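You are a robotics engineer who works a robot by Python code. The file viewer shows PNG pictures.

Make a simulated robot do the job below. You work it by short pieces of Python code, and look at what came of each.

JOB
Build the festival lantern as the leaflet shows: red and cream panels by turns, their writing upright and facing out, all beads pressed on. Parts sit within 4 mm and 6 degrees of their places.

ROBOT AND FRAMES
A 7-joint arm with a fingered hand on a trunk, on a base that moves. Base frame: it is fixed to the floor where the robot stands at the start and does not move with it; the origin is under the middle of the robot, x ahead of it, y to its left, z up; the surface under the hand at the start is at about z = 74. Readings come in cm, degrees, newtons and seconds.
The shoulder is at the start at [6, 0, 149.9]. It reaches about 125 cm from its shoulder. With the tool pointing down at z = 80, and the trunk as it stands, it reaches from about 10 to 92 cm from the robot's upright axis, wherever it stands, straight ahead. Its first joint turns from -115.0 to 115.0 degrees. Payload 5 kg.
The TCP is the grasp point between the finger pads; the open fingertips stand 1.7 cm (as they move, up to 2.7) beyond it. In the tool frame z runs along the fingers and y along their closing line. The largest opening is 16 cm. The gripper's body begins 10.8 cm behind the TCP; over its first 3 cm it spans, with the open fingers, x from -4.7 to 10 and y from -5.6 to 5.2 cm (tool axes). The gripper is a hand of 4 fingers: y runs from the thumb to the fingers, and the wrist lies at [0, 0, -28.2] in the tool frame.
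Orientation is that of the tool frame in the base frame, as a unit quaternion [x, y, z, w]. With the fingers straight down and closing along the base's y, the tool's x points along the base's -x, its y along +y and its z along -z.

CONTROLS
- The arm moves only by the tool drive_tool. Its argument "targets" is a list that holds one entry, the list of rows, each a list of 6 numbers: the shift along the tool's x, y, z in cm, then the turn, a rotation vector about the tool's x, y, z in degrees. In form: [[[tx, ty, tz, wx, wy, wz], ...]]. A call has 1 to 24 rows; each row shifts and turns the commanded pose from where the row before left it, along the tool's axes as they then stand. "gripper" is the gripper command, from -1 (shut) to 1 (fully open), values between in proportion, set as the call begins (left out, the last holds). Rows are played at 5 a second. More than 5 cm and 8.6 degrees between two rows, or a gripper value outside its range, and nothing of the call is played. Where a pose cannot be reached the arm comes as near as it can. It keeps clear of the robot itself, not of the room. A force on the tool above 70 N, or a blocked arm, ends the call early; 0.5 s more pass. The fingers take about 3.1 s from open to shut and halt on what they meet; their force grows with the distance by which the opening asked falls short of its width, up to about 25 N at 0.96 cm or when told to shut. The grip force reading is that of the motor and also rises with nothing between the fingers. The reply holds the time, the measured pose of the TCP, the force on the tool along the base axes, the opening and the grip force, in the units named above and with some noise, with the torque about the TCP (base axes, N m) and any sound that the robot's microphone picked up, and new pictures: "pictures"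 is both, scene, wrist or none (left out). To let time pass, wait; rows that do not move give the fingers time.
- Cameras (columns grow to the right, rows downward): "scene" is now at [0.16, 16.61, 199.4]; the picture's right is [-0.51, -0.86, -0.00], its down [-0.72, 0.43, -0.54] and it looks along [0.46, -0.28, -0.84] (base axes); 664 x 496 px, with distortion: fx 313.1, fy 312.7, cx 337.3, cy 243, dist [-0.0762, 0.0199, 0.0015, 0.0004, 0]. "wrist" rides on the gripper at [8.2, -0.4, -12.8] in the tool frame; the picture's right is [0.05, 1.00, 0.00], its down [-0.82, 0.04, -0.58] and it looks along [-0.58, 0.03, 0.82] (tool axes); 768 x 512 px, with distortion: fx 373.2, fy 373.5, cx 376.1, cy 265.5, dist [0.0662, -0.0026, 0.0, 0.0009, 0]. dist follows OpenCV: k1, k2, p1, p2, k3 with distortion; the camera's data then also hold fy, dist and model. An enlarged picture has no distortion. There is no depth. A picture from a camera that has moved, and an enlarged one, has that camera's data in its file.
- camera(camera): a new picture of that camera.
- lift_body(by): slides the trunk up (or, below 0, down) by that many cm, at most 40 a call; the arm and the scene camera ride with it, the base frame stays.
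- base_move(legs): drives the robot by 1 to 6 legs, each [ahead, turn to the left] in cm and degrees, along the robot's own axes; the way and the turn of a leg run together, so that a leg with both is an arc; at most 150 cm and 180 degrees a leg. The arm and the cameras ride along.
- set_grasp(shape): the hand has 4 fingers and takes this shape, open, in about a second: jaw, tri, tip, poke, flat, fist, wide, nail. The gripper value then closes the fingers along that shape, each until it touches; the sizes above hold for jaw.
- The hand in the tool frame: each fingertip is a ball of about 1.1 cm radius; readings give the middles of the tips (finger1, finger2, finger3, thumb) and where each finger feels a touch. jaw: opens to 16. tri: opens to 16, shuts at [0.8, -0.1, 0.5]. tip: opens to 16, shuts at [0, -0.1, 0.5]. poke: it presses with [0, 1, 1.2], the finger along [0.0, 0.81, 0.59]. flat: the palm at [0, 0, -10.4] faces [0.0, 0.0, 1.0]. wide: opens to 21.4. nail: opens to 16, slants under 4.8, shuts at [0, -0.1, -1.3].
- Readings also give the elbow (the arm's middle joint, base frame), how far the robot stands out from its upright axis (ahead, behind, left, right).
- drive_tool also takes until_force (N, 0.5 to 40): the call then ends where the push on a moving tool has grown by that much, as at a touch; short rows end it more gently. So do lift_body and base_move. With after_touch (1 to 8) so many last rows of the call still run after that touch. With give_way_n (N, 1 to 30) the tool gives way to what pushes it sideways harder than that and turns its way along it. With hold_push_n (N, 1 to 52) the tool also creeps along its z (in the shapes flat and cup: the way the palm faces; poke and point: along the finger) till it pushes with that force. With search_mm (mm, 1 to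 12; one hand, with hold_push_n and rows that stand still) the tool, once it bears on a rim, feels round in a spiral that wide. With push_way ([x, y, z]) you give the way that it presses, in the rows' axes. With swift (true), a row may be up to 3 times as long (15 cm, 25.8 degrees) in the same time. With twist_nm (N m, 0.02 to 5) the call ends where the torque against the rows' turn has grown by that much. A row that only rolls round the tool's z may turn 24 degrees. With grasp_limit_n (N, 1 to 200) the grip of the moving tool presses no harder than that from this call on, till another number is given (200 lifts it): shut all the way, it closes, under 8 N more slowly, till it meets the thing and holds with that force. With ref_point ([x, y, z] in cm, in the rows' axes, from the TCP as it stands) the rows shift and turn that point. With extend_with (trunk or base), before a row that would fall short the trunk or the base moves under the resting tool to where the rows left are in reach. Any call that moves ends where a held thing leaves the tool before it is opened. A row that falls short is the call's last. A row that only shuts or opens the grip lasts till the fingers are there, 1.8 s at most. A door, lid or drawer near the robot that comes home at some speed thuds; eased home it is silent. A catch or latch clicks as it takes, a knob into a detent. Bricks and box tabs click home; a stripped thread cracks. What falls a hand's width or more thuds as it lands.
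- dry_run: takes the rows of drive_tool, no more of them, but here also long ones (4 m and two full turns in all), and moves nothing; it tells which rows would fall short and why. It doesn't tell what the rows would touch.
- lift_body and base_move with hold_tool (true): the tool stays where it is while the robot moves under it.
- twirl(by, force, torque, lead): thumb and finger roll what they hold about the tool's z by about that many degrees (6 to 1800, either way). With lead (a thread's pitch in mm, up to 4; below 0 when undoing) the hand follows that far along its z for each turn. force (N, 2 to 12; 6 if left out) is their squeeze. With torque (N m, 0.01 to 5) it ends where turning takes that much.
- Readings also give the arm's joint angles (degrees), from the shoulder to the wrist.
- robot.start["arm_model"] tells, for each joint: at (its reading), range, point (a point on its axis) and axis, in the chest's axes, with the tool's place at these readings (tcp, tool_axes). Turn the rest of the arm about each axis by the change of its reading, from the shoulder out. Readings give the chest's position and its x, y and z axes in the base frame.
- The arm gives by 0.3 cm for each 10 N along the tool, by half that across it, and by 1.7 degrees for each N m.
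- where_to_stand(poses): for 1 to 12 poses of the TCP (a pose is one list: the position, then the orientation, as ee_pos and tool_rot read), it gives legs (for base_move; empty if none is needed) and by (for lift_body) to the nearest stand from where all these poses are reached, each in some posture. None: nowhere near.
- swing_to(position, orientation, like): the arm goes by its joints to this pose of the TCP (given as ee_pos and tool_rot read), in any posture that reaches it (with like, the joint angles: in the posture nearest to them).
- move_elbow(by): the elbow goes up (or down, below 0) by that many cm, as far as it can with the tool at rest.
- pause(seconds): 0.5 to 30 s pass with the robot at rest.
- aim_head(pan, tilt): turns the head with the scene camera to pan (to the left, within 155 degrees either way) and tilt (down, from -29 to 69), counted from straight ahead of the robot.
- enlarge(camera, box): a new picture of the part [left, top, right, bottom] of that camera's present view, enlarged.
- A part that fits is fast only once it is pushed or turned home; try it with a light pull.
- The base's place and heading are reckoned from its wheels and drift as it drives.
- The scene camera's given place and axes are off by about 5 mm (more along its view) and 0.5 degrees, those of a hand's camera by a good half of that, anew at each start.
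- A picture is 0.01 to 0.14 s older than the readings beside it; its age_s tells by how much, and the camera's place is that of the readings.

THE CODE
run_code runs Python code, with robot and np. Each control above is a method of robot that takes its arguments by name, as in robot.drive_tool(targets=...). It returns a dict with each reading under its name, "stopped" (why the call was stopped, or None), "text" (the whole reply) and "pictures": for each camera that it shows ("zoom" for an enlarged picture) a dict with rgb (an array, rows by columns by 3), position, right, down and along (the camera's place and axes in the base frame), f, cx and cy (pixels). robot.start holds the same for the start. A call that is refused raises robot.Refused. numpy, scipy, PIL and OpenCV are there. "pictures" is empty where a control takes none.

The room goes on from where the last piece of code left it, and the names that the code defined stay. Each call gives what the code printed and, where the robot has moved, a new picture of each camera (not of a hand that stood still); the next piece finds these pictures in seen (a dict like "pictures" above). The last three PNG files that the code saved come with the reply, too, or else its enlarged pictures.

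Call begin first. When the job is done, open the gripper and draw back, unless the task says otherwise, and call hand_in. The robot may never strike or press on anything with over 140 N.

Request:
begin()

```text
The code runs in /workdir/runs/start0.
t: 0.0
ee_pos: [39.62, -62.85, 107.22]
tool_rot: [0.0, 1.0, 0.0, 0.0]
wrist_force: [0.3, 0.1, 1.0]
wrist_torque: [-0.02, -0.02, 0.01]
finger_gap: 16.02
grip_force: 0.0
shape: jaw
fingertips: [[2.96, 9.08, 0.74], [0.01, 8.97, 0.65], [-3.01, 8.95, 0.72], [0.0, -9.25, 0.42]]
joint angles: [82.3, 62.2, 29.5, 92.5, -45.2, 37.8, -119.1]
elbow: [14.18, -45.21, 169.69]
trunk travel left (down, up): [-85.4, 13.6]
robot x, y, heading: [-0.09, -0.08, 0.1]
stands out: [46.4, 31.0, 35.0, 73.6]
chest position: [-0.1, -0.1, 149.94]
chest axes: [[1.0, 0.0, 0.0], [0.0, 1.0, 0.0002], [0.0, -0.0002, 1.0]]
head pan, tilt: [-30.7, 57.3]
at 0 s; pictures: scene, wrist
```

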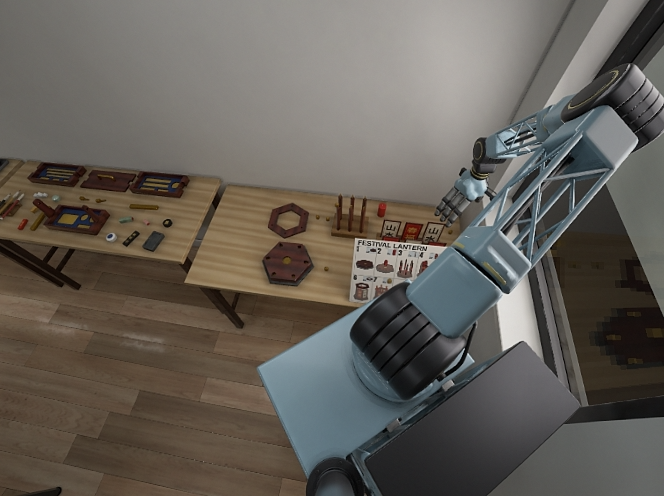

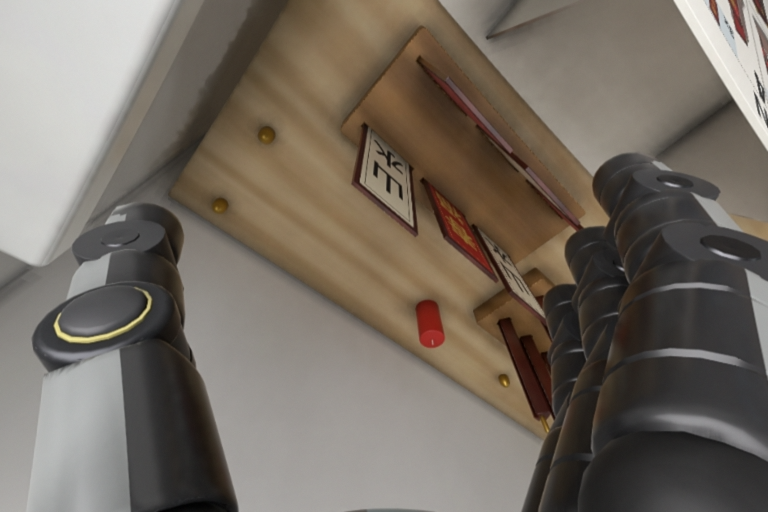

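```python
import numpy as np, cv2
from PIL import Image
print(robot.start.keys())
print(robot.start['arm_model'])
r=robot.enlarge(camera='scene', box=[340,225,450,310])
Image.fromarray(r['pictures']['zoom']['rgb']).save('a.png')
r=robot.enlarge(camera='scene', box=[250,180,460,310])
Image.fromarray(r['pictures']['zoom']['rgb']).save('b.png')
print({k:v for k,v in r['pictures']['zoom'].items() if k!='rgb'})
print({k:v for k,v in robot.start['pictures']['wrist'].items() if k!='rgb'})
```

```text
dict_keys(['stopped', 'text', 't', 'ee_pos', 'tool_rot', 'wrist_force', 'wrist_torque', 'finger_gap', 'grip_force', 'shape', 'fingertips', 'joint angles', 'elbow', 'trunk travel left (down, up)', 'robot x, y, heading', 'stands out', 'chest position', 'chest axes', 'head pan, tilt', 'pictures', 'arm_model'])
{'at': [82.33, 62.17, 29.46, 92.52, -45.18, 37.84, -119.11], 'range': [[-112.0, 112.0], [-18.0, 155.0], [-147.0, 147.0], [2.0, 147.0], [-164.0, 164.0], [-115.0, 115.0], [-172.0, 172.0]], 'point': [[6.0, 0.03, -9.99], [6.0, 0.04, 0.01], [7.76, -13.09, 7.0], [14.23, -45.17, 20.0], [22.74, -53.42, 10.22], [39.54, -62.77, -14.52], [39.53, -62.77, -21.52]], 'axis': [[0.0, -0.0002, -1.0], [0.991, 0.1335, 0.0], [0.118, -0.8763, 0.4671], [0.8323, 0.3439, 0.4348], [0.5359, -0.2986, -0.7897], [0.4861, 0.8739, -0.0005], [-0.0003, -0.0004, -1.0]], 'slides': [False, False, False, False, False, False, False], 'tcp': [39.53, -62.78, -42.7], 'tool_axes': [[-1.0, -0.0003, 0.0003], [-0.0003, 1.0, -0.0004], [-0.0003, -0.0004, -1.0]]}
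{'position': array([1.600e-01, 1.661e+01, 1.994e+02]), 'right': array([-5.112e-01, -8.595e-01, -2.000e-04]), 'down': array([-0.7234,  0.4304, -0.5398]), 'along': array([ 0.464 , -0.2758, -0.8418]), 'f': 977.4, 'cx': 275.2, 'cy': 243.0, 'age_s': 0.037}
{'position': array([ 31.21, -63.14, 119.88]), 'right': array([-5.190e-02,  9.986e-01, -2.000e-04]), 'down': array([0.8148, 0.0425, 0.5782]), 'along': array([ 0.5774,  0.0299, -0.8159]), 'f': 373.2, 'cx': 376.1, 'cy': 265.5, 'fy': 373.5, 'dist': array([ 0.0662, -0.0026,  0.    ,  0.0009,  0.    ]), 'model': 'radial', 'age_s': 0.045}
at 0 s; pictures: a.png, b.png
```

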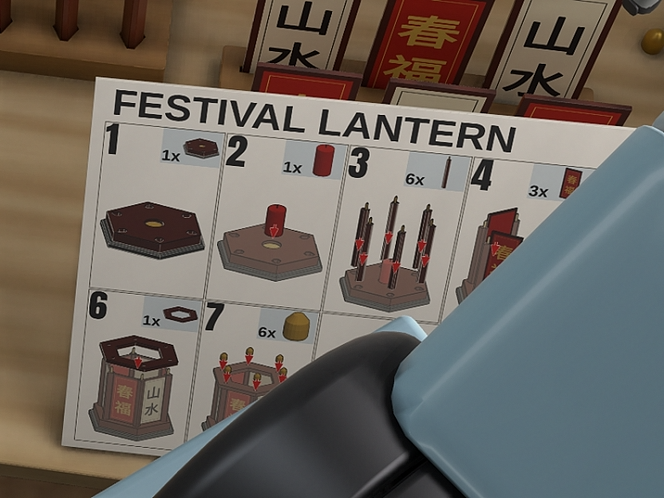

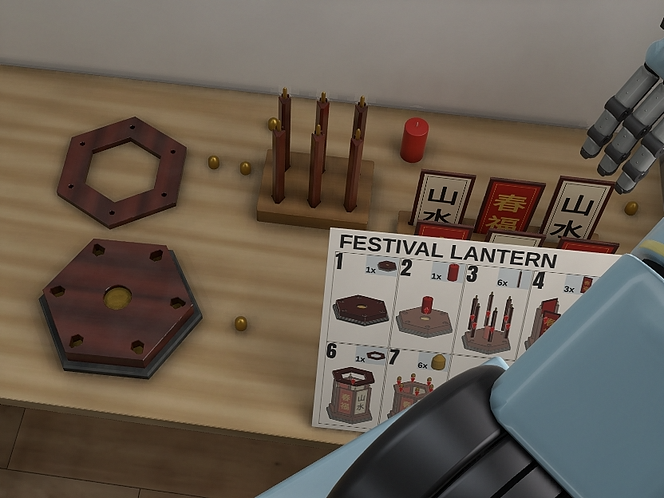

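```python
from scipy.spatial.transform import Rotation as Rot
import time
np.set_printoptions(precision=2, suppress=True, linewidth=160)
def ray(p,u,v):
    fy=p.get('fy',p['f'])
    if 'dist' in p and p['dist'] is not None:
        K=np.array([[p['f'],0,p['cx']],[0,fy,p['cy']],[0,0,1.]])
        xy=cv2.undistortPointsIter(np.array([[[u,v]]],float),K,np.array(p['dist'],float),None,None,(cv2.TERM_CRITERIA_COUNT|cv2.TERM_CRITERIA_EPS,50,1e-9))[0,0]
    else:
        xy=np.array([(u-p['cx'])/p['f'],(v-p['cy'])/fy])
    d=xy[0]*np.array(p['right'])+xy[1]*np.array(p['down'])+np.array(p['along'])
    return np.array(p['position'],float), d/np.linalg.norm(d)
def onz(p,u,v,z):
    o,d=ray(p,u,v); return o+d*(z-o[2])/d[2]
def proj(p,P):
    P=np.atleast_2d(np.array(P,float))-np.array(p['position'])
    X=np.stack([P@np.array(p['right']),P@np.array(p['down']),P@np.array(p['along'])],1)
    x=X[:,0]/X[:,2]; y=X[:,1]/X[:,2]
    if 'dist' in p and p['dist'] is not None:
        k1,k2,p1,p2,k3=p['dist']; r2=x*x+y*y; c=1+k1*r2+k2*r2**2+k3*r2**3
        x,y=x*c+2*p1*x*y+p2*(r2+2*x*x), y*c+p1*(r2+2*y*y)+2*p2*x*y
    o=np.stack([p['cx']+p['f']*x,p['cy']+p.get('fy',p['f'])*y],1)
    return o[0] if len(o)==1 else o
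def tri(obs):
    A=np.zeros((3,3));b=np.zeros(3);R=[]
    for p,u,v in obs:
        o,d=ray(p,u,v);M=np.eye(3)-np.outer(d,d);A+=M;b+=M@o;R.append((o,M))
    X=np.linalg.solve(A,b)
    return X,[round(float(np.linalg.norm(M@(X-o))),2) for o,M in R]
def save(p,n): Image.fromarray(p['rgb'] if isinstance(p,dict) else p).save(n)
S0=robot.start['pictures']['scene']; Z0=r['pictures']['zoom']
for n,(u,v) in dict(base=(118,298),ring=(123,172),b1=(213,162),b2=(245,168),b3=(274,123),b4=(241,323),b5=(631,208),candle=(412,155),rack=(313,208),leafBL=(312,426),edge1=(0,398),edge2=(340,443),back1=(0,66),back2=(560,125)).items():
    print(n,onz(Z0,u,v,74))
for uv in [(185,281),(226,184),(345,305),(460,215)]: print(onz(S0,*uv,74))
W0=robot.start['pictures']['wrist']
for uv in [(266,134),(220,205),(503,380),(427,308),(170,193),(290,0),(424,27),(342,128),(585,215)]: print(uv,onz(W0,*uv,74))
```

```text
base [72.84  0.31 74.  ]
ring [ 93.31 -10.46  74.  ]
b1 [ 87.71 -23.79  74.  ]
b2 [ 84.03 -27.62  74.  ]
b3 [ 89.65 -36.36  74.  ]
b4 [ 59.99 -13.18  74.  ]
b5 [ 46.48 -75.49  74.  ]
candle [ 72.5  -52.13  74.  ]
rack [ 71.84 -32.86  74.  ]
leafBL [ 41.3  -13.66  74.  ]
edge1 [66.85 21.27 74.  ]
edge2 [ 37.31 -15.62  74.  ]
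back1 [124.71  -2.22  74.  ]
back2 [ 65.13 -76.74  74.  ]
[86.88 44.69 74.  ]
[133.75   8.36  74.  ]
[ 40.81 -11.33  74.  ]
[ 51.88 -87.12  74.  ]
(266, 134) [ 45.17 -75.59  74.  ]
(220, 205) [ 54.87 -82.83  74.  ]
(503, 380) [ 88.91 -36.13  74.  ]
(427, 308) [ 71.74 -52.71  74.  ]
(170, 193) [ 53.54 -88.85  74.  ]
(290, 0) [ 32.29 -71.56  74.  ]
(424, 27) [ 33.71 -58.15  74.  ]
(342, 128) [ 43.94 -66.54  74.  ]
(585, 215) [ 53.89 -33.78  74.  ]
at 0 s; pictures: none, as the robot has not moved
```

```python
ST={'r':robot.start}
def upd(r):
    if 'ee_pos' in r: ST['r']=r
    return r
def P(): return np.array(ST['r']['ee_pos'],float)
def RR(): return Rot.from_quat(ST['r']['tool_rot'])
def brief(r=None,tag=''):
    r=r or ST['r']
    R=Rot.from_quat(r['tool_rot']).as_matrix()
    print(tag,'t',r['t'],'pos',np.array(r['ee_pos']),'z',np.round(R[:,2],3).tolist(),'y',np.round(R[:,1],3).tolist(),'F',r['wrist_force'],'gap',r['finger_gap'],'gf',r['grip_force'],'stop',r['stopped'])
def rows_to(p1,R1,p0=None,R0=None,step=3.0,astep=7.0,n=None):
    p0=P() if p0 is None else np.array(p0,float); R0=RR() if R0 is None else R0
    p1=np.array(p1,float); R1=R0 if R1 is None else R1
    rv=(R0.inv()*R1).as_rotvec()
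    if n is None: n=int(max(1,np.ceil(np.linalg.norm(p1-p0)/step),np.ceil(np.degrees(np.linalg.norm(rv))/astep)))
    rows=[]
    for i in range(n):
        Ri=R0*Rot.from_rotvec(rv*i/n)
        rows.append(list(map(float,np.r_[Ri.inv().apply((p1-p0)/n),np.degrees(rv/n)])))
    return rows
def drive(rows,**k):
    r=None
    for i in range(0,len(rows),24):
        r=upd(robot.drive_tool(targets=[rows[i:i+24]],**k))
        if r['stopped']: print('STOPPED:',r['stopped']); break
    return r
def goto(p,R=None,step=3.0,astep=7.0,**k):
    return drive(rows_to(p,R,step=step,astep=astep),**k)
def dry(p,R=None):
    rows=rows_to(p,R,n=12)
    print(robot.dry_run(targets=[rows])['text'])
def Rdown(yaw):  # tool y axis heading = yaw (deg) in base
    return Rot.from_euler('z',yaw-90,degrees=True)*Rot.from_quat([0,1,0,0])
TH=np.radians(-38.7); A=np.array([np.cos(TH),np.sin(TH),0]); L=np.array([-np.sin(TH),np.cos(TH),0]); UP=np.array([0,0,1.])
def T(a,l,z): return A*a+L*l+UP*z
def toT(p): p=np.array(p); return np.stack([p@A,p@L,p@UP],-1)
print(toT(P()))
dry(P()+[0,0,10])
r=goto(P()+[0,0,10]); print(r['text'])
dry(T(55,45,117),Rdown(51.3))
for pan,tilt in [(-80,50),(-130,50),(30,50)]:
    r=upd(robot.aim_head(pan=pan,tilt=tilt)); save(r['pictures']['scene'],f'h{pan}.png')
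r=upd(robot.aim_head(pan=-30,tilt=57))
```

```text
[ 70.22 -24.28 107.22]
every row is in reach
fingertips at the last pose, as now bent (base frame): [[36.5, -53.8, 116.5], [39.5, -53.8, 116.5], [42.5, -53.8, 116.5], [39.5, -72.0, 116.8]]
t: 1.4
ee_pos: [39.44, -62.95, 117.26]
tool_rot: [0.0, 1.0, 0.0, 0.0]
wrist_force: [0.3, 0.2, -0.2]
wrist_torque: [-0.01, -0.01, -0.01]
finger_gap: 16.02
grip_force: 0.1
shape: jaw
fingertips: [[3.0, 8.98, 0.6], [0.03, 9.02, 0.62], [-3.01, 9.02, 0.61], [0.0, -9.25, 0.42]]
joint angles: [85.3, 54.0, 33.7, 95.0, -40.4, 43.9, -122.3]
elbow: [11.99, -42.24, 176.36]
joints allow a turn about the tool's z of: [360.0, -60.0]
trunk travel left (down, up): [-85.4, 13.6]
robot x, y, heading: [-0.09, -0.08, 0.1]
stands out: [46.3, 31.0, 35.0, 73.7]
chest position: [-0.1, -0.12, 149.94]
chest axes: [[1.0, 0.0, 0.0], [0.0, 1.0, 0.0004], [0.0, -0.0004, 1.0]]
head pan, tilt: [-30.8, 57.3]
every row is in reach
fingertips at the last pose, as now bent (base frame): [[74.5, 9.8, 116.3], [76.8, 7.9, 116.3], [79.1, 6.0, 116.3], [65.4, -6.3, 116.6]]
at 9 s; pictures: scene, wrist, h-80.png, h-130.png, h30.png
```

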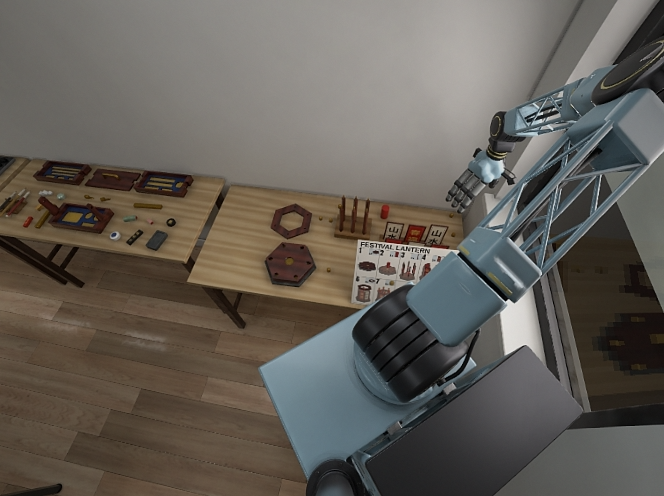

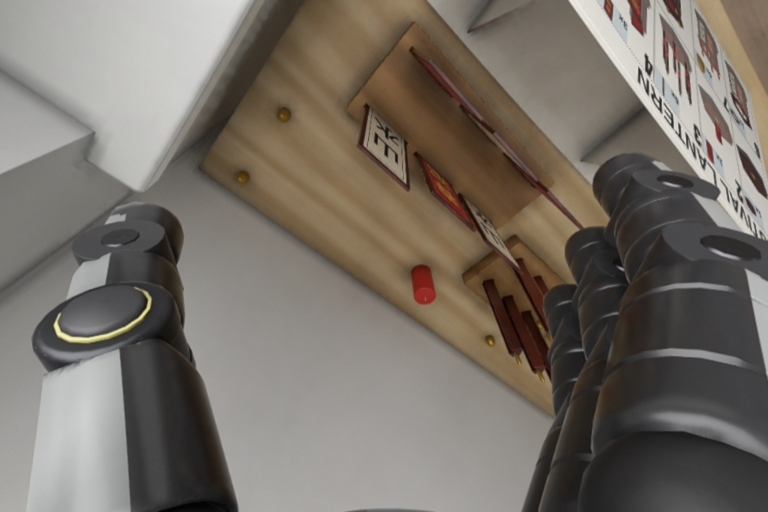

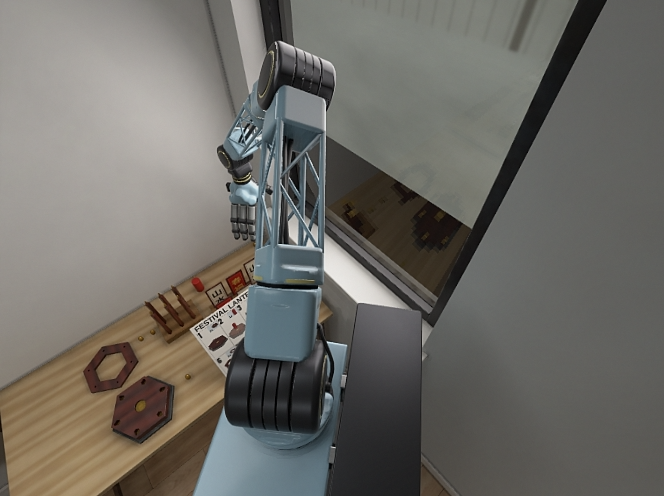

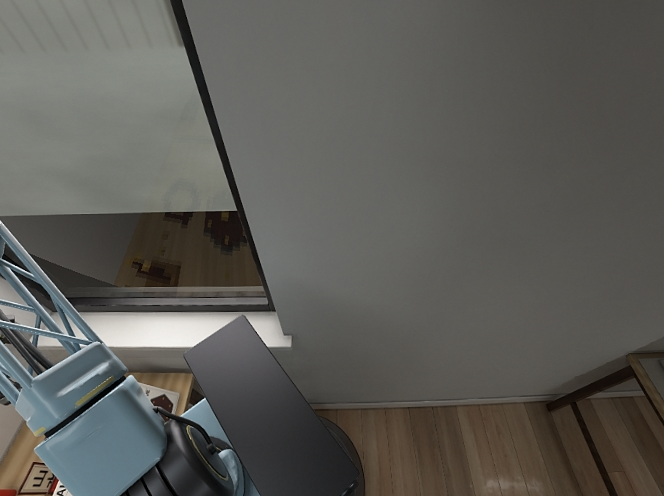

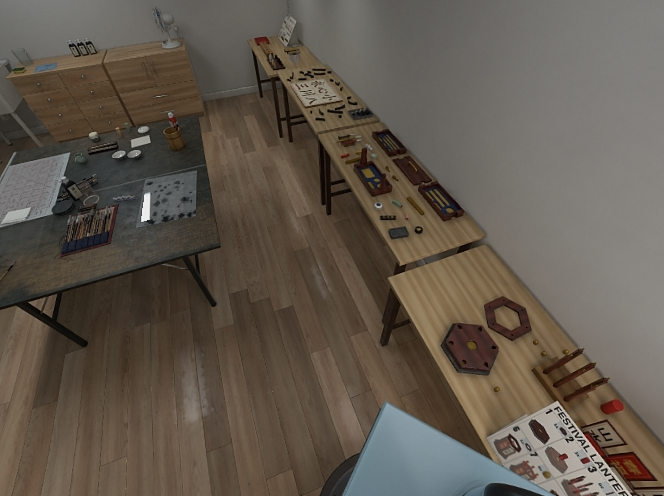

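```python
r=goto(T(60,50,117),Rdown(51.3),step=4); print(r['text'])
r=robot.camera(camera='scene'); S1=r['pictures']['scene']
print(proj(S1,[T(40.7,15.2,74),T(40.7,-20,74),T(48,15,95)]))
r=robot.enlarge(camera='scene', box=[340,230,480,335]); save(r['pictures']['zoom'],'a.png')
```

```text
t: 13.5
ee_pos: [78.16, 1.42, 116.81]
tool_rot: [0.333, 0.943, -0.001, -0.003]
wrist_force: [0.4, -0.9, -0.1]
wrist_torque: [0.05, -0.04, 0.02]
finger_gap: 16.02
grip_force: 0.0
shape: jaw
fingertips: [[3.0, 8.98, 0.6], [0.03, 9.02, 0.62], [-3.01, 9.02, 0.61], [0.0, -9.25, 0.42]]
joint angles: [13.8, 52.0, 21.9, 92.7, -26.8, 41.0, -30.2]
elbow: [46.9, -8.44, 177.44]
joints allow a turn about the tool's z of: [260.0, -170.0]
trunk travel left (down, up): [-85.4, 13.6]
robot x, y, heading: [-0.09, -0.08, 0.1]
stands out: [87.8, 31.0, 35.0, 35.0]
chest position: [-0.12, -0.12, 149.95]
chest axes: [[1.0, -0.0001, 0.0002], [0.0001, 1.0, 0.0005], [-0.0002, -0.0005, 1.0]]
head pan, tilt: [-29.9, 57.1]
[[350.88 303.11]
 [434.08 314.75]
 [355.88 264.39]]
at 13 s; pictures: scene, wrist, a.png
```

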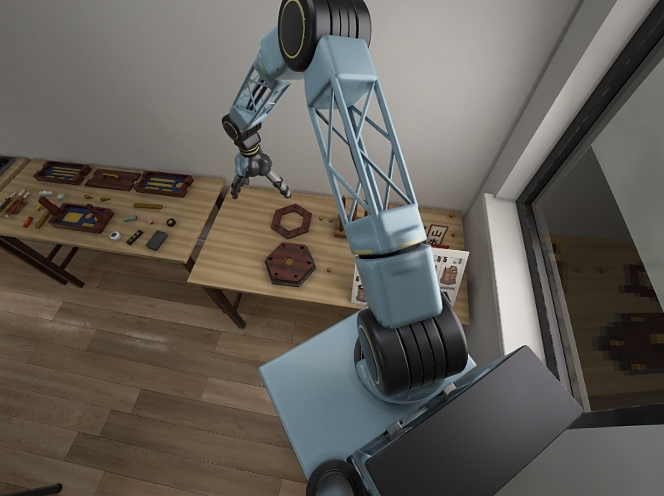

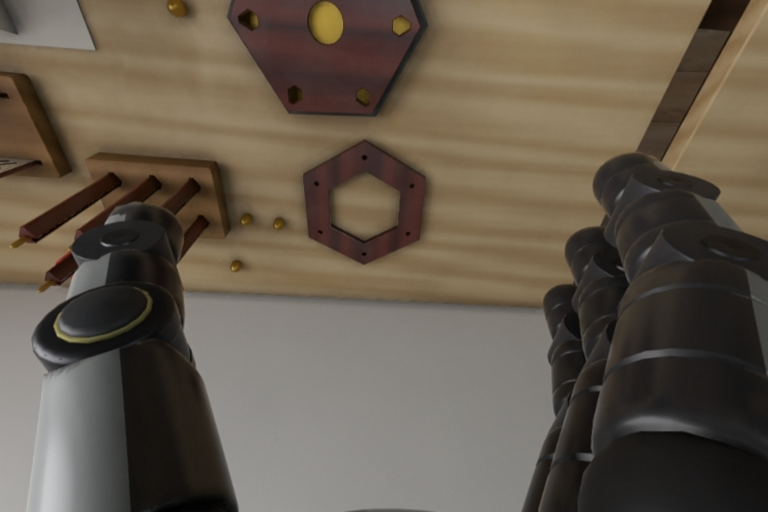

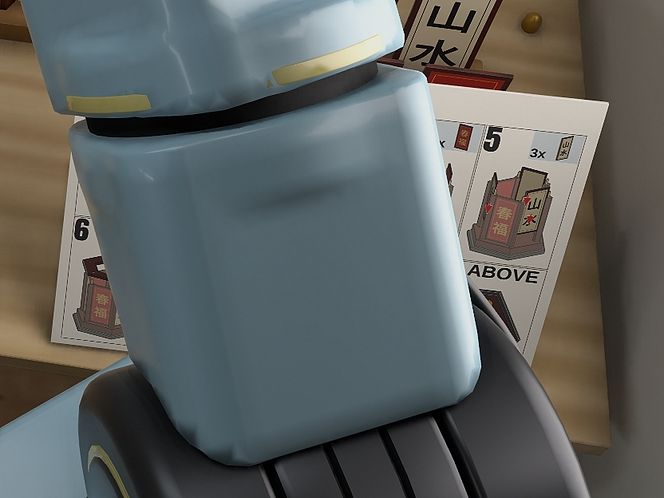

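```python
W1=seen['wrist']
dry(T(38,0,112),Rdown(51.3))
r=goto(T(38,0,112),Rdown(51.3),step=4); print(r['text'])
```

```text
would fall short: row 12 (row 12: joint 4 at its end (1 is at the shoulder); short by 3.1 cm and 0.0 degrees; the last pose is in reach with the trunk moved by 5.0 cm; with extend_with the robot looks for a place from which the rows are in reach)
fingertips at the last pose, as now bent (base frame): [[33.0, -14.8, 111.3], [35.4, -16.7, 111.3], [37.7, -18.5, 111.3], [24.1, -30.9, 111.5]]
t: 16.6
ee_pos: [32.62, -22.29, 112.2]
tool_rot: [0.331, 0.944, 0.002, 0.002]
wrist_force: [0.3, -0.1, -1.1]
wrist_torque: [0.0, 0.02, -0.05]
finger_gap: 16.02
grip_force: 0.1
shape: jaw
fingertips: [[3.0, 8.98, 0.6], [0.03, 9.02, 0.62], [-3.01, 9.02, 0.61], [0.0, -9.25, 0.42]]
joint angles: [32.4, 38.3, -8.2, 146.9, -47.6, -7.4, -42.8]
elbow: [34.74, -18.86, 186.22]
out of reach, approached as far as the arm can: row 14 (row 14: joint 4 at its end (1 is at the shoulder); short by 2.9 cm and 0.0 degrees)
joints allow a turn about the tool's z of: [350.0, -170.0]
trunk travel left (down, up): [-85.4, 13.6]
robot x, y, heading: [-0.09, -0.08, 0.1]
stands out: [44.0, 31.0, 35.0, 35.0]
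chest position: [-0.05, 0.02, 149.95]
chest axes: [[1.0, 0.0001, -0.0003], [-0.0001, 1.0, -0.0003], [0.0003, 0.0003, 1.0]]
head pan, tilt: [-29.9, 57.1]
at 17 s; pictures: scene, wrist
```

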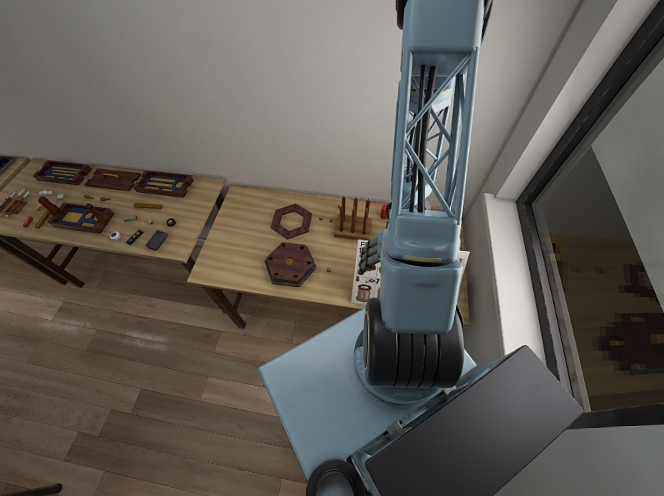

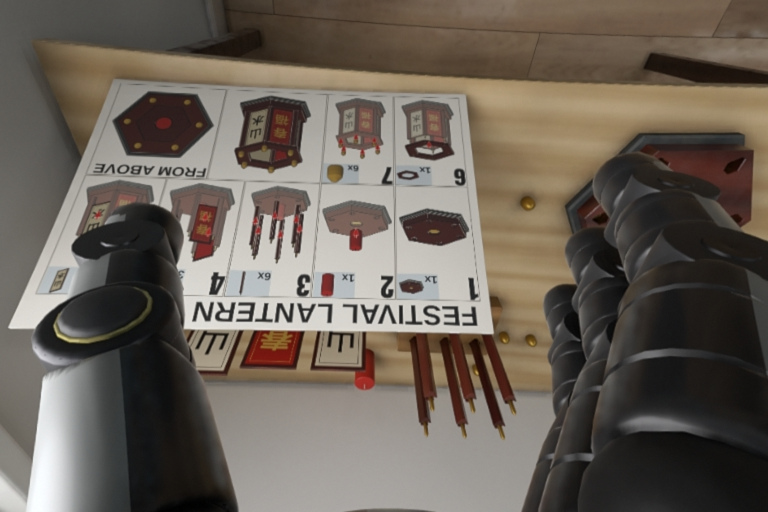

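```python
W2=seen['wrist']
def zoom(box,name=None,cam='wrist',flip=False):
    z=robot.enlarge(camera=cam,box=[int(b) for b in box])['pictures']['zoom']
    if name: save(z['rgb'][::-1,::-1].copy() if flip else z,name)
    return z
z=zoom([300,170,490,310],'a.png',flip=True); print(z['rgb'].shape,z['f'])
zoom([150,175,330,300],'b.png',flip=True)
zoom([90,80,330,200],'c.png',flip=True)
```

```text
(512, 768, 3) 1370.6
at 17 s; pictures: a.png, b.png, c.png
```

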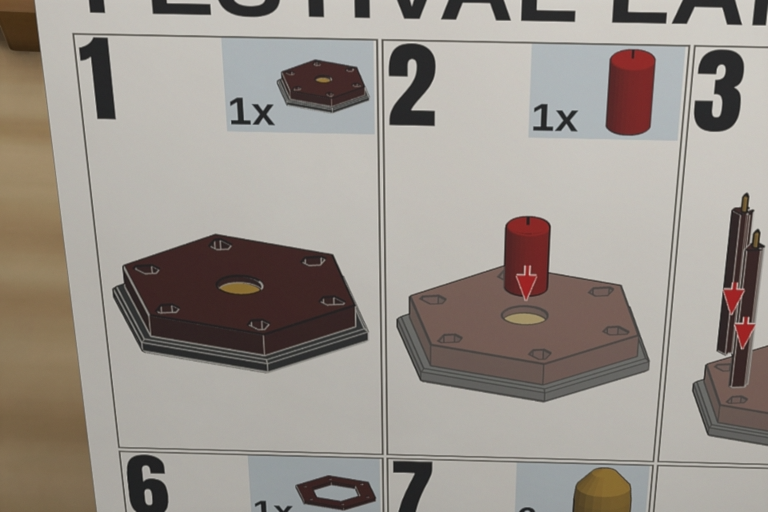

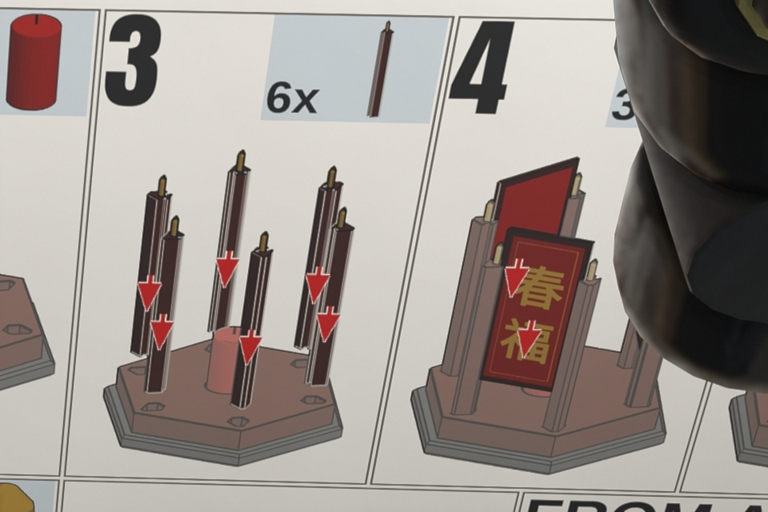

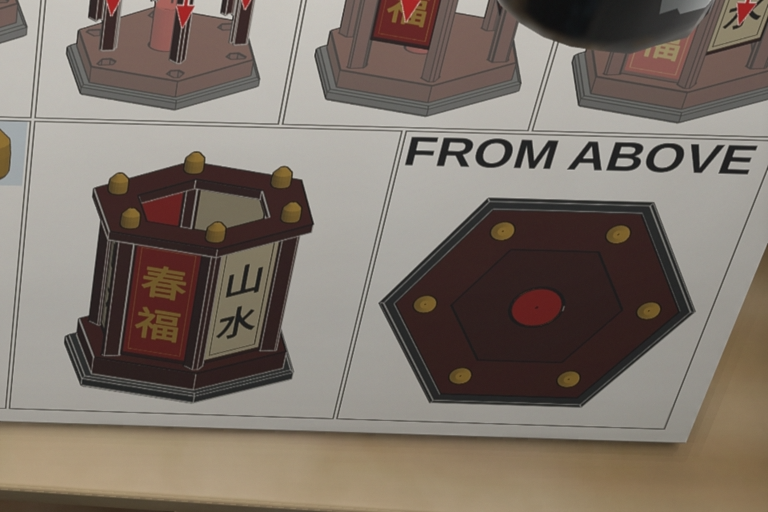

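```python
zoom([320,92,475,192],'a.png',flip=True)
zoom([225,182,335,265],'b.png',flip=True)
zoom([380,325,560,445],'c.png',flip=True)
```

```text
at 17 s; pictures: a.png, b.png, c.png
```

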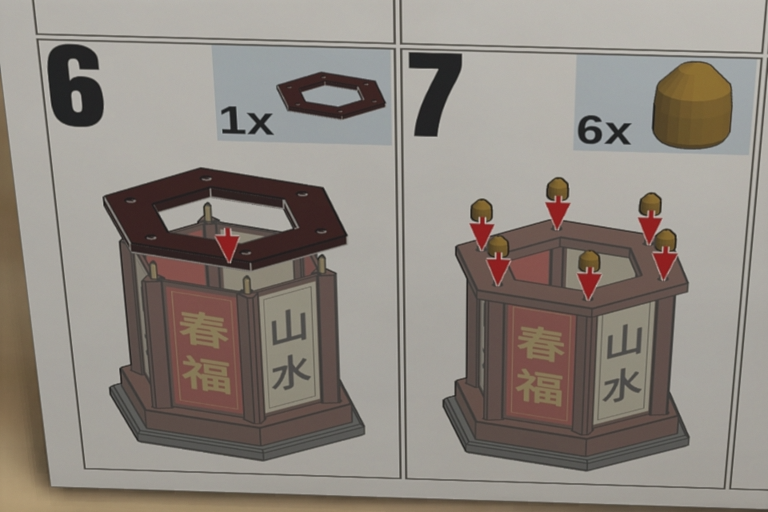

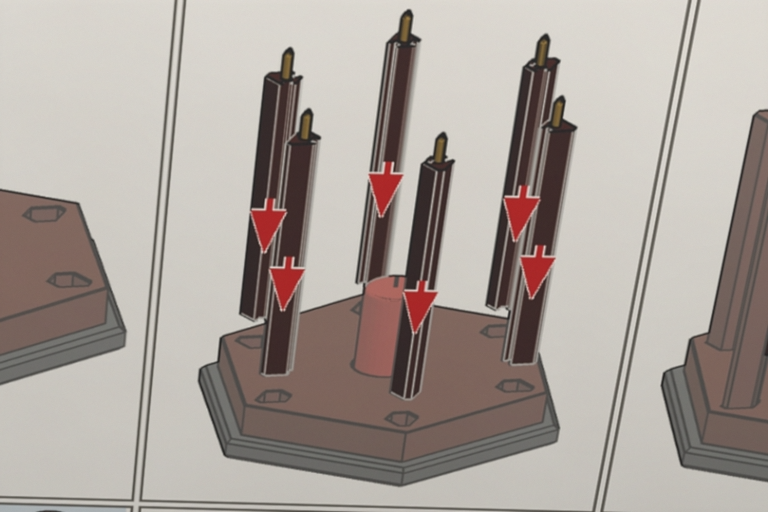

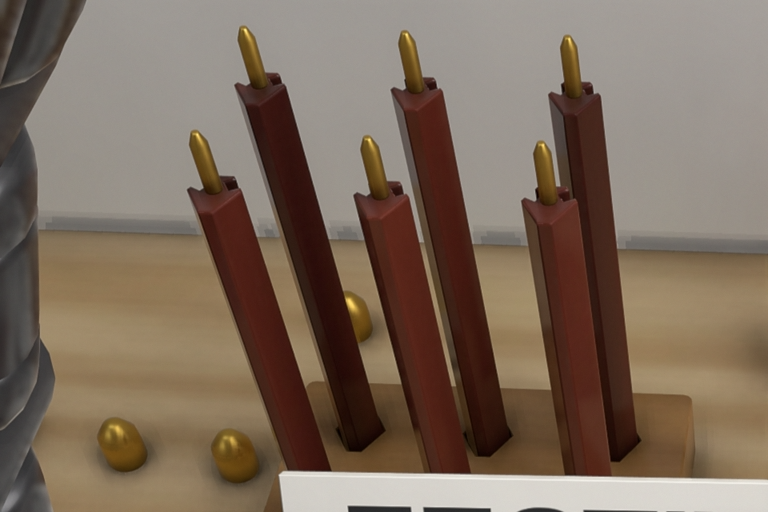

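```python
CAMP=np.array([8.2,-0.4,-12.8])
def Rt(yaw,tilt=0):  # tilt>0: camera looks more straight down
    return Rdown(yaw)*Rot.from_euler('y',tilt,degrees=True)
def campose(cp,R): return np.array(cp)-R.apply(CAMP)
def cam(name=None,c='wrist'):
    p=robot.camera(camera=c)['pictures'][c]
    if name: save(p,name)
    return p
def still(n=3,**k): return drive([[0,0,0,0,0,0]]*n,**k)
r=goto(T(50,25,115),Rdown(51.3),step=4)
R=Rt(51.3,25); print(R.as_matrix())
p=campose(T(56.6,45.8,106),R); print(toT(p)); dry(p,R)
r=goto(p,R); still(); brief()
B1=cam()
```

```text
[[-0.71  0.63 -0.33]
 [ 0.57  0.78  0.26]
 [ 0.42  0.   -0.91]]
[58.62 46.2  90.93]
every row is in reach
fingertips at the last pose, as now bent (base frame): [[78.1, 8.3, 91.7], [80.2, 6.6, 90.4], [82.3, 4.9, 89.1], [68.9, -7.6, 90.6]]
 t 22.1 pos [74.8  -0.62 90.78] z [-0.329, 0.265, -0.906] y [0.626, 0.78, 0.0] F [0.2, 0.0, 0.4] gap 16.02 gf 0.1 stop None
at 22 s; pictures: scene, wrist
```

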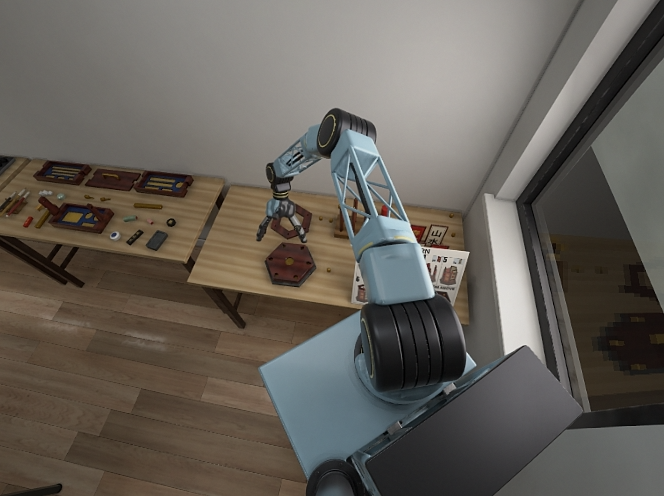

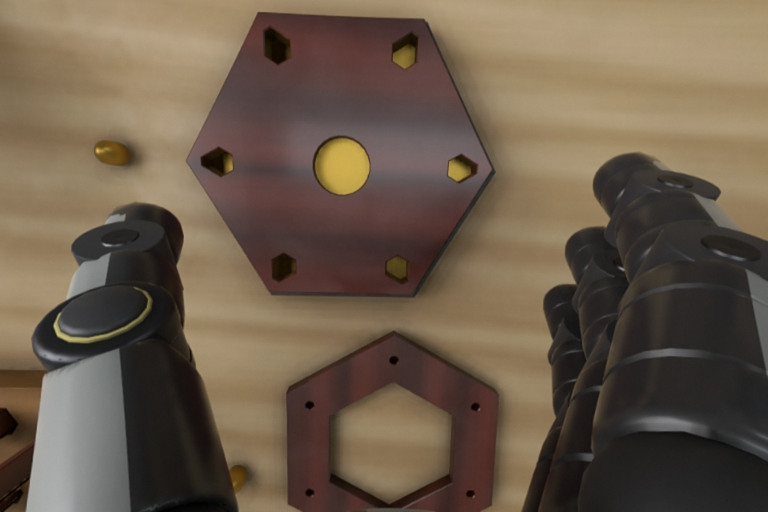

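```python
def zat(u,v,w=128,name=None,flip=False):
    h=w*2/3
    return zoom([u-w/2,v-h/2,u+w/2,v+h/2],name,flip=flip)
Zb1=zat(460,168,128,'a.png'); Zb2=zat(404,52,128,'b.png'); Zb3=zat(340,160,420,'c.png')
print({k:v for k,v in Zb1.items() if k!='rgb'}); print({k:v for k,v in B1.items() if k!='rgb'})
print(ST['r']['text'])
```

```text
{'position': array([ 72.98,   0.37, 105.82]), 'right': array([0.59, 0.81, 0.02]), 'down': array([ 0.79, -0.58,  0.18]), 'along': array([ 0.16, -0.09, -0.98]), 'f': 2266.4, 'cx': -119.2, 'cy': 844.5, 'age_s': 0.041}
{'position': array([ 72.98,   0.37, 105.82]), 'right': array([0.59, 0.81, 0.02]), 'down': array([ 0.79, -0.58,  0.18]), 'along': array([ 0.16, -0.09, -0.98]), 'f': 373.2, 'cx': 376.1, 'cy': 265.5, 'fy': 373.5, 'dist': array([ 0.07, -0.  ,  0.  ,  0.  ,  0.  ]), 'model': 'radial', 'age_s': 0.041}
t: 22.1
ee_pos: [74.8, -0.62, 90.78]
tool_rot: [0.324, 0.921, 0.072, -0.204]
wrist_force: [0.2, 0.0, 0.4]
mean force: [0.03, 0.13, -0.08]
wrist_torque: [0.01, -0.01, 0.02]
finger_gap: 16.02
grip_force: 0.1
shape: jaw
fingertips: [[3.0, 8.98, 0.6], [0.03, 9.02, 0.62], [-3.01, 9.02, 0.61], [0.0, -9.25, 0.42]]
joint angles: [22.3, 86.2, 30.0, 65.6, -23.9, 56.3, -46.9]
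elbow: [53.0, -16.71, 149.5]
joints allow a turn about the tool's z of: [260.0, -140.0]
trunk travel left (down, up): [-85.4, 13.6]
robot x, y, heading: [-0.09, -0.08, 0.1]
stands out: [89.7, 31.0, 35.0, 35.0]
chest position: [-0.13, 0.01, 149.99]
chest axes: [[1.0, 0.0, -0.0002], [0.0, 1.0, 0.0], [0.0002, 0.0, 1.0]]
head pan, tilt: [-29.9, 57.1]
at 22 s; pictures: a.png, b.png, c.png
```

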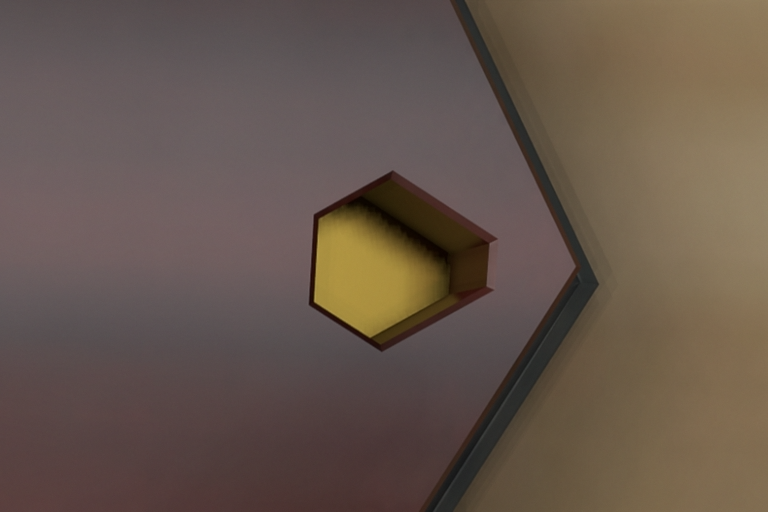

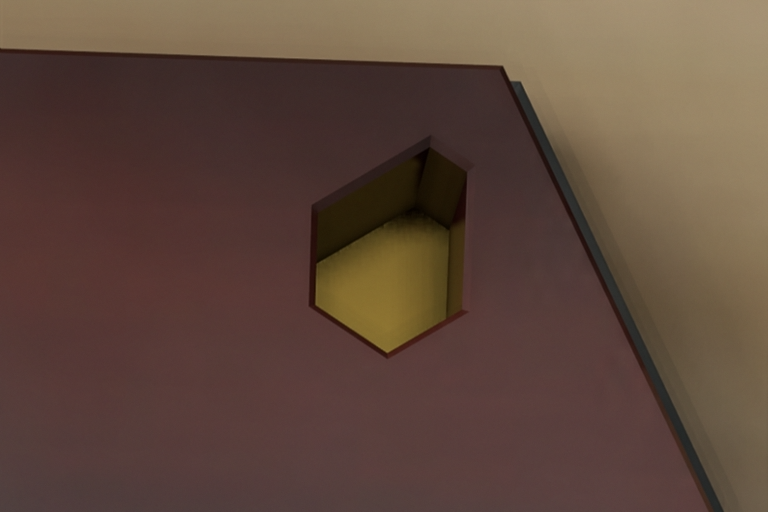

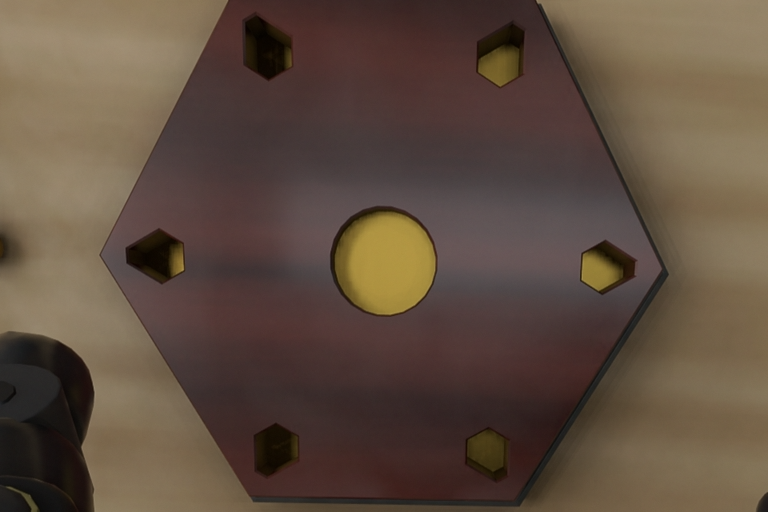

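```python
ps=[cam() for i in range(6)]
print(np.array([p['position'] for p in ps]))
print(np.round(np.array([p['along'] for p in ps])*1000,1))
r=goto(P()+[0,0,14],Rt(51.3,15))
R=Rt(51.3,15); p=campose(T(70,19.5,118),R); print(toT(p)); dry(p,R)
r=goto(p,R); still(); brief()
K1=cam()
```

```text
[[ 72.98   0.37 105.82]
 [ 72.98   0.37 105.82]
 [ 72.98   0.37 105.82]
 [ 72.98   0.37 105.82]
 [ 72.98   0.37 105.82]
 [ 72.98   0.37 105.82]]
[[ 157.2  -90.4 -983.4]
 [ 157.2  -90.4 -983.4]
 [ 157.2  -90.4 -983.4]
 [ 157.2  -90.4 -983.4]
 [ 157.2  -90.4 -983.4]
 [ 157.2  -90.4 -983.4]]
[ 74.61  19.9  103.51]
every row is in reach
fingertips at the last pose, as now bent (base frame): [[74.1, -22.1, 103.6], [76.3, -23.9, 102.9], [78.6, -25.7, 102.1], [65.1, -38.2, 103.1]]
 t 27.0 pos [ 70.89 -31.   103.19] z [-0.207, 0.16, -0.965] y [0.621, 0.784, -0.003] F [0.6, 0.6, 0.0] gap 16.02 gf 0.0 stop None
at 27 s; pictures: scene, wrist
```

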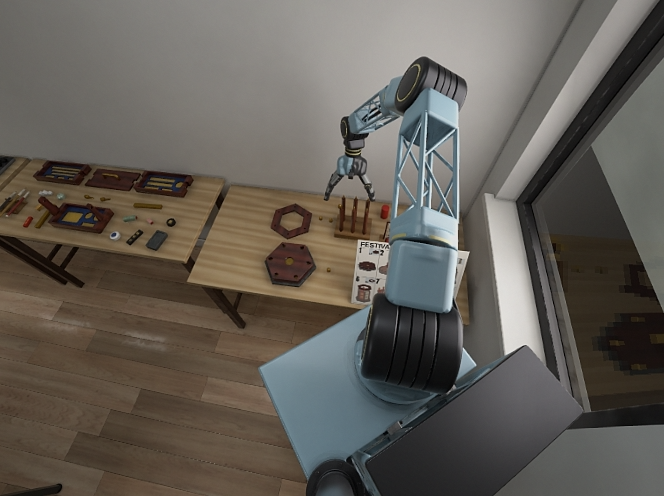

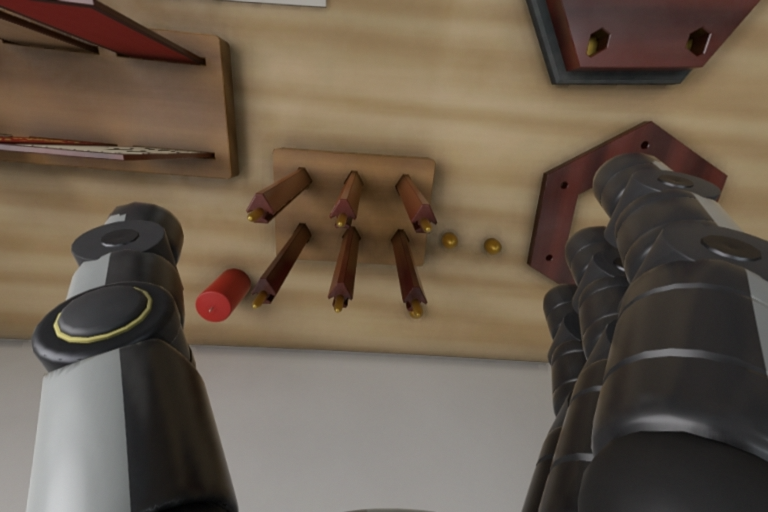

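```python
Zk1=zat(345,235,270,'a.png'); Zk2=zat(385,205,128,'b.png'); Zk3=zat(380,275,150,'c.png')
```

```text
at 27 s; pictures: a.png, b.png, c.png
```

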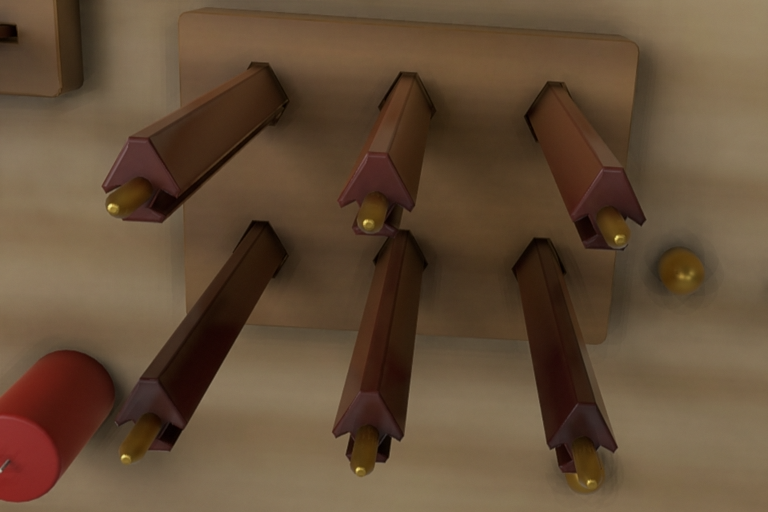

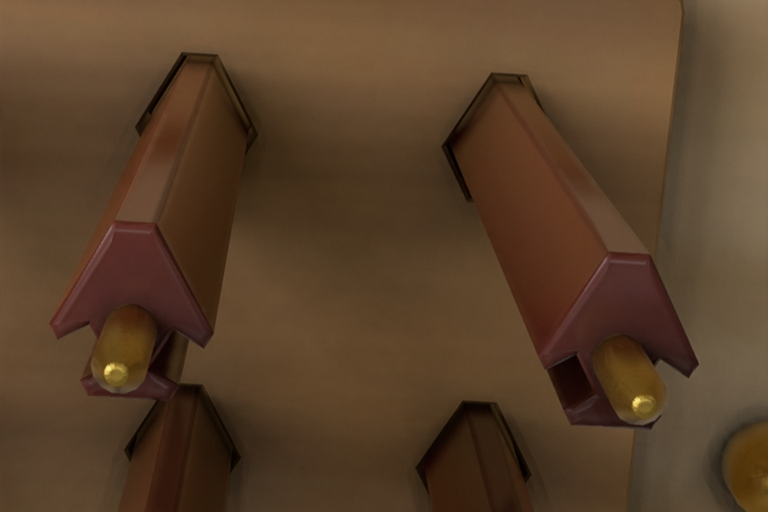

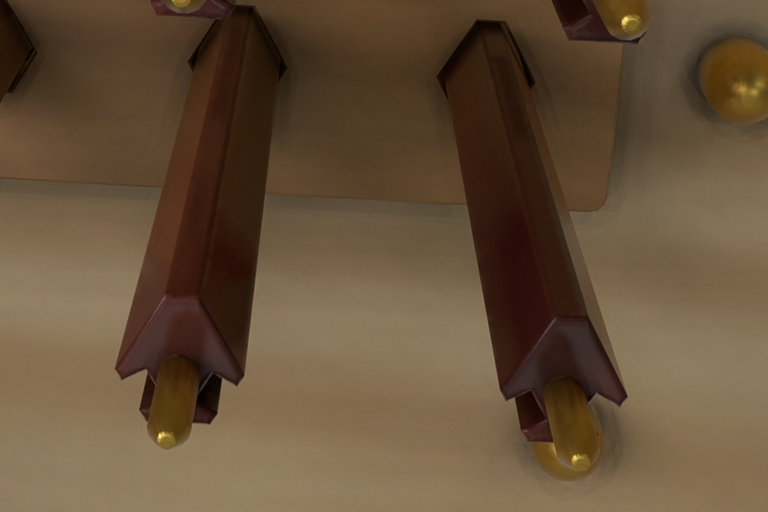

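```python
R=Rt(51.3,15); p=campose(T(56,-6,122),R); print(toT(p)); dry(p,R)
r=goto(p,R); still(); brief()
N1=cam('a.png'); Zn1=zat(376,200,420,'b.png')
R=Rt(51.3,15); p=campose(T(69,-6,120),R); print(toT(p)); dry(p,R)
r=goto(p,R); still(); brief()
N2=cam(); Zn2=zat(376,150,420,'c.png')
```

```text
[ 60.61  -5.6  107.51]
every row is in reach
fingertips at the last pose, as now bent (base frame): [[47.0, -33.4, 107.9], [49.3, -35.2, 107.1], [51.5, -37.0, 106.4], [37.9, -49.4, 107.3]]
 t 30.1 pos [ 43.79 -42.36 107.53] z [-0.2, 0.159, -0.967] y [0.627, 0.779, -0.002] F [-0.3, 0.8, 1.1] gap 16.02 gf 0.0 stop None
[ 73.61  -5.6  105.51]
every row is in reach
fingertips at the last pose, as now bent (base frame): [[57.2, -41.4, 105.9], [59.5, -43.2, 105.2], [61.7, -45.0, 104.4], [48.2, -57.5, 105.3]]
 t 32.2 pos [ 53.92 -50.37 105.65] z [-0.198, 0.16, -0.967] y [0.623, 0.782, 0.001] F [-0.5, 0.0, -0.1] gap 16.02 gf 0.0 stop None
at 32 s; pictures: scene, wrist, a.png, b.png, c.png
```

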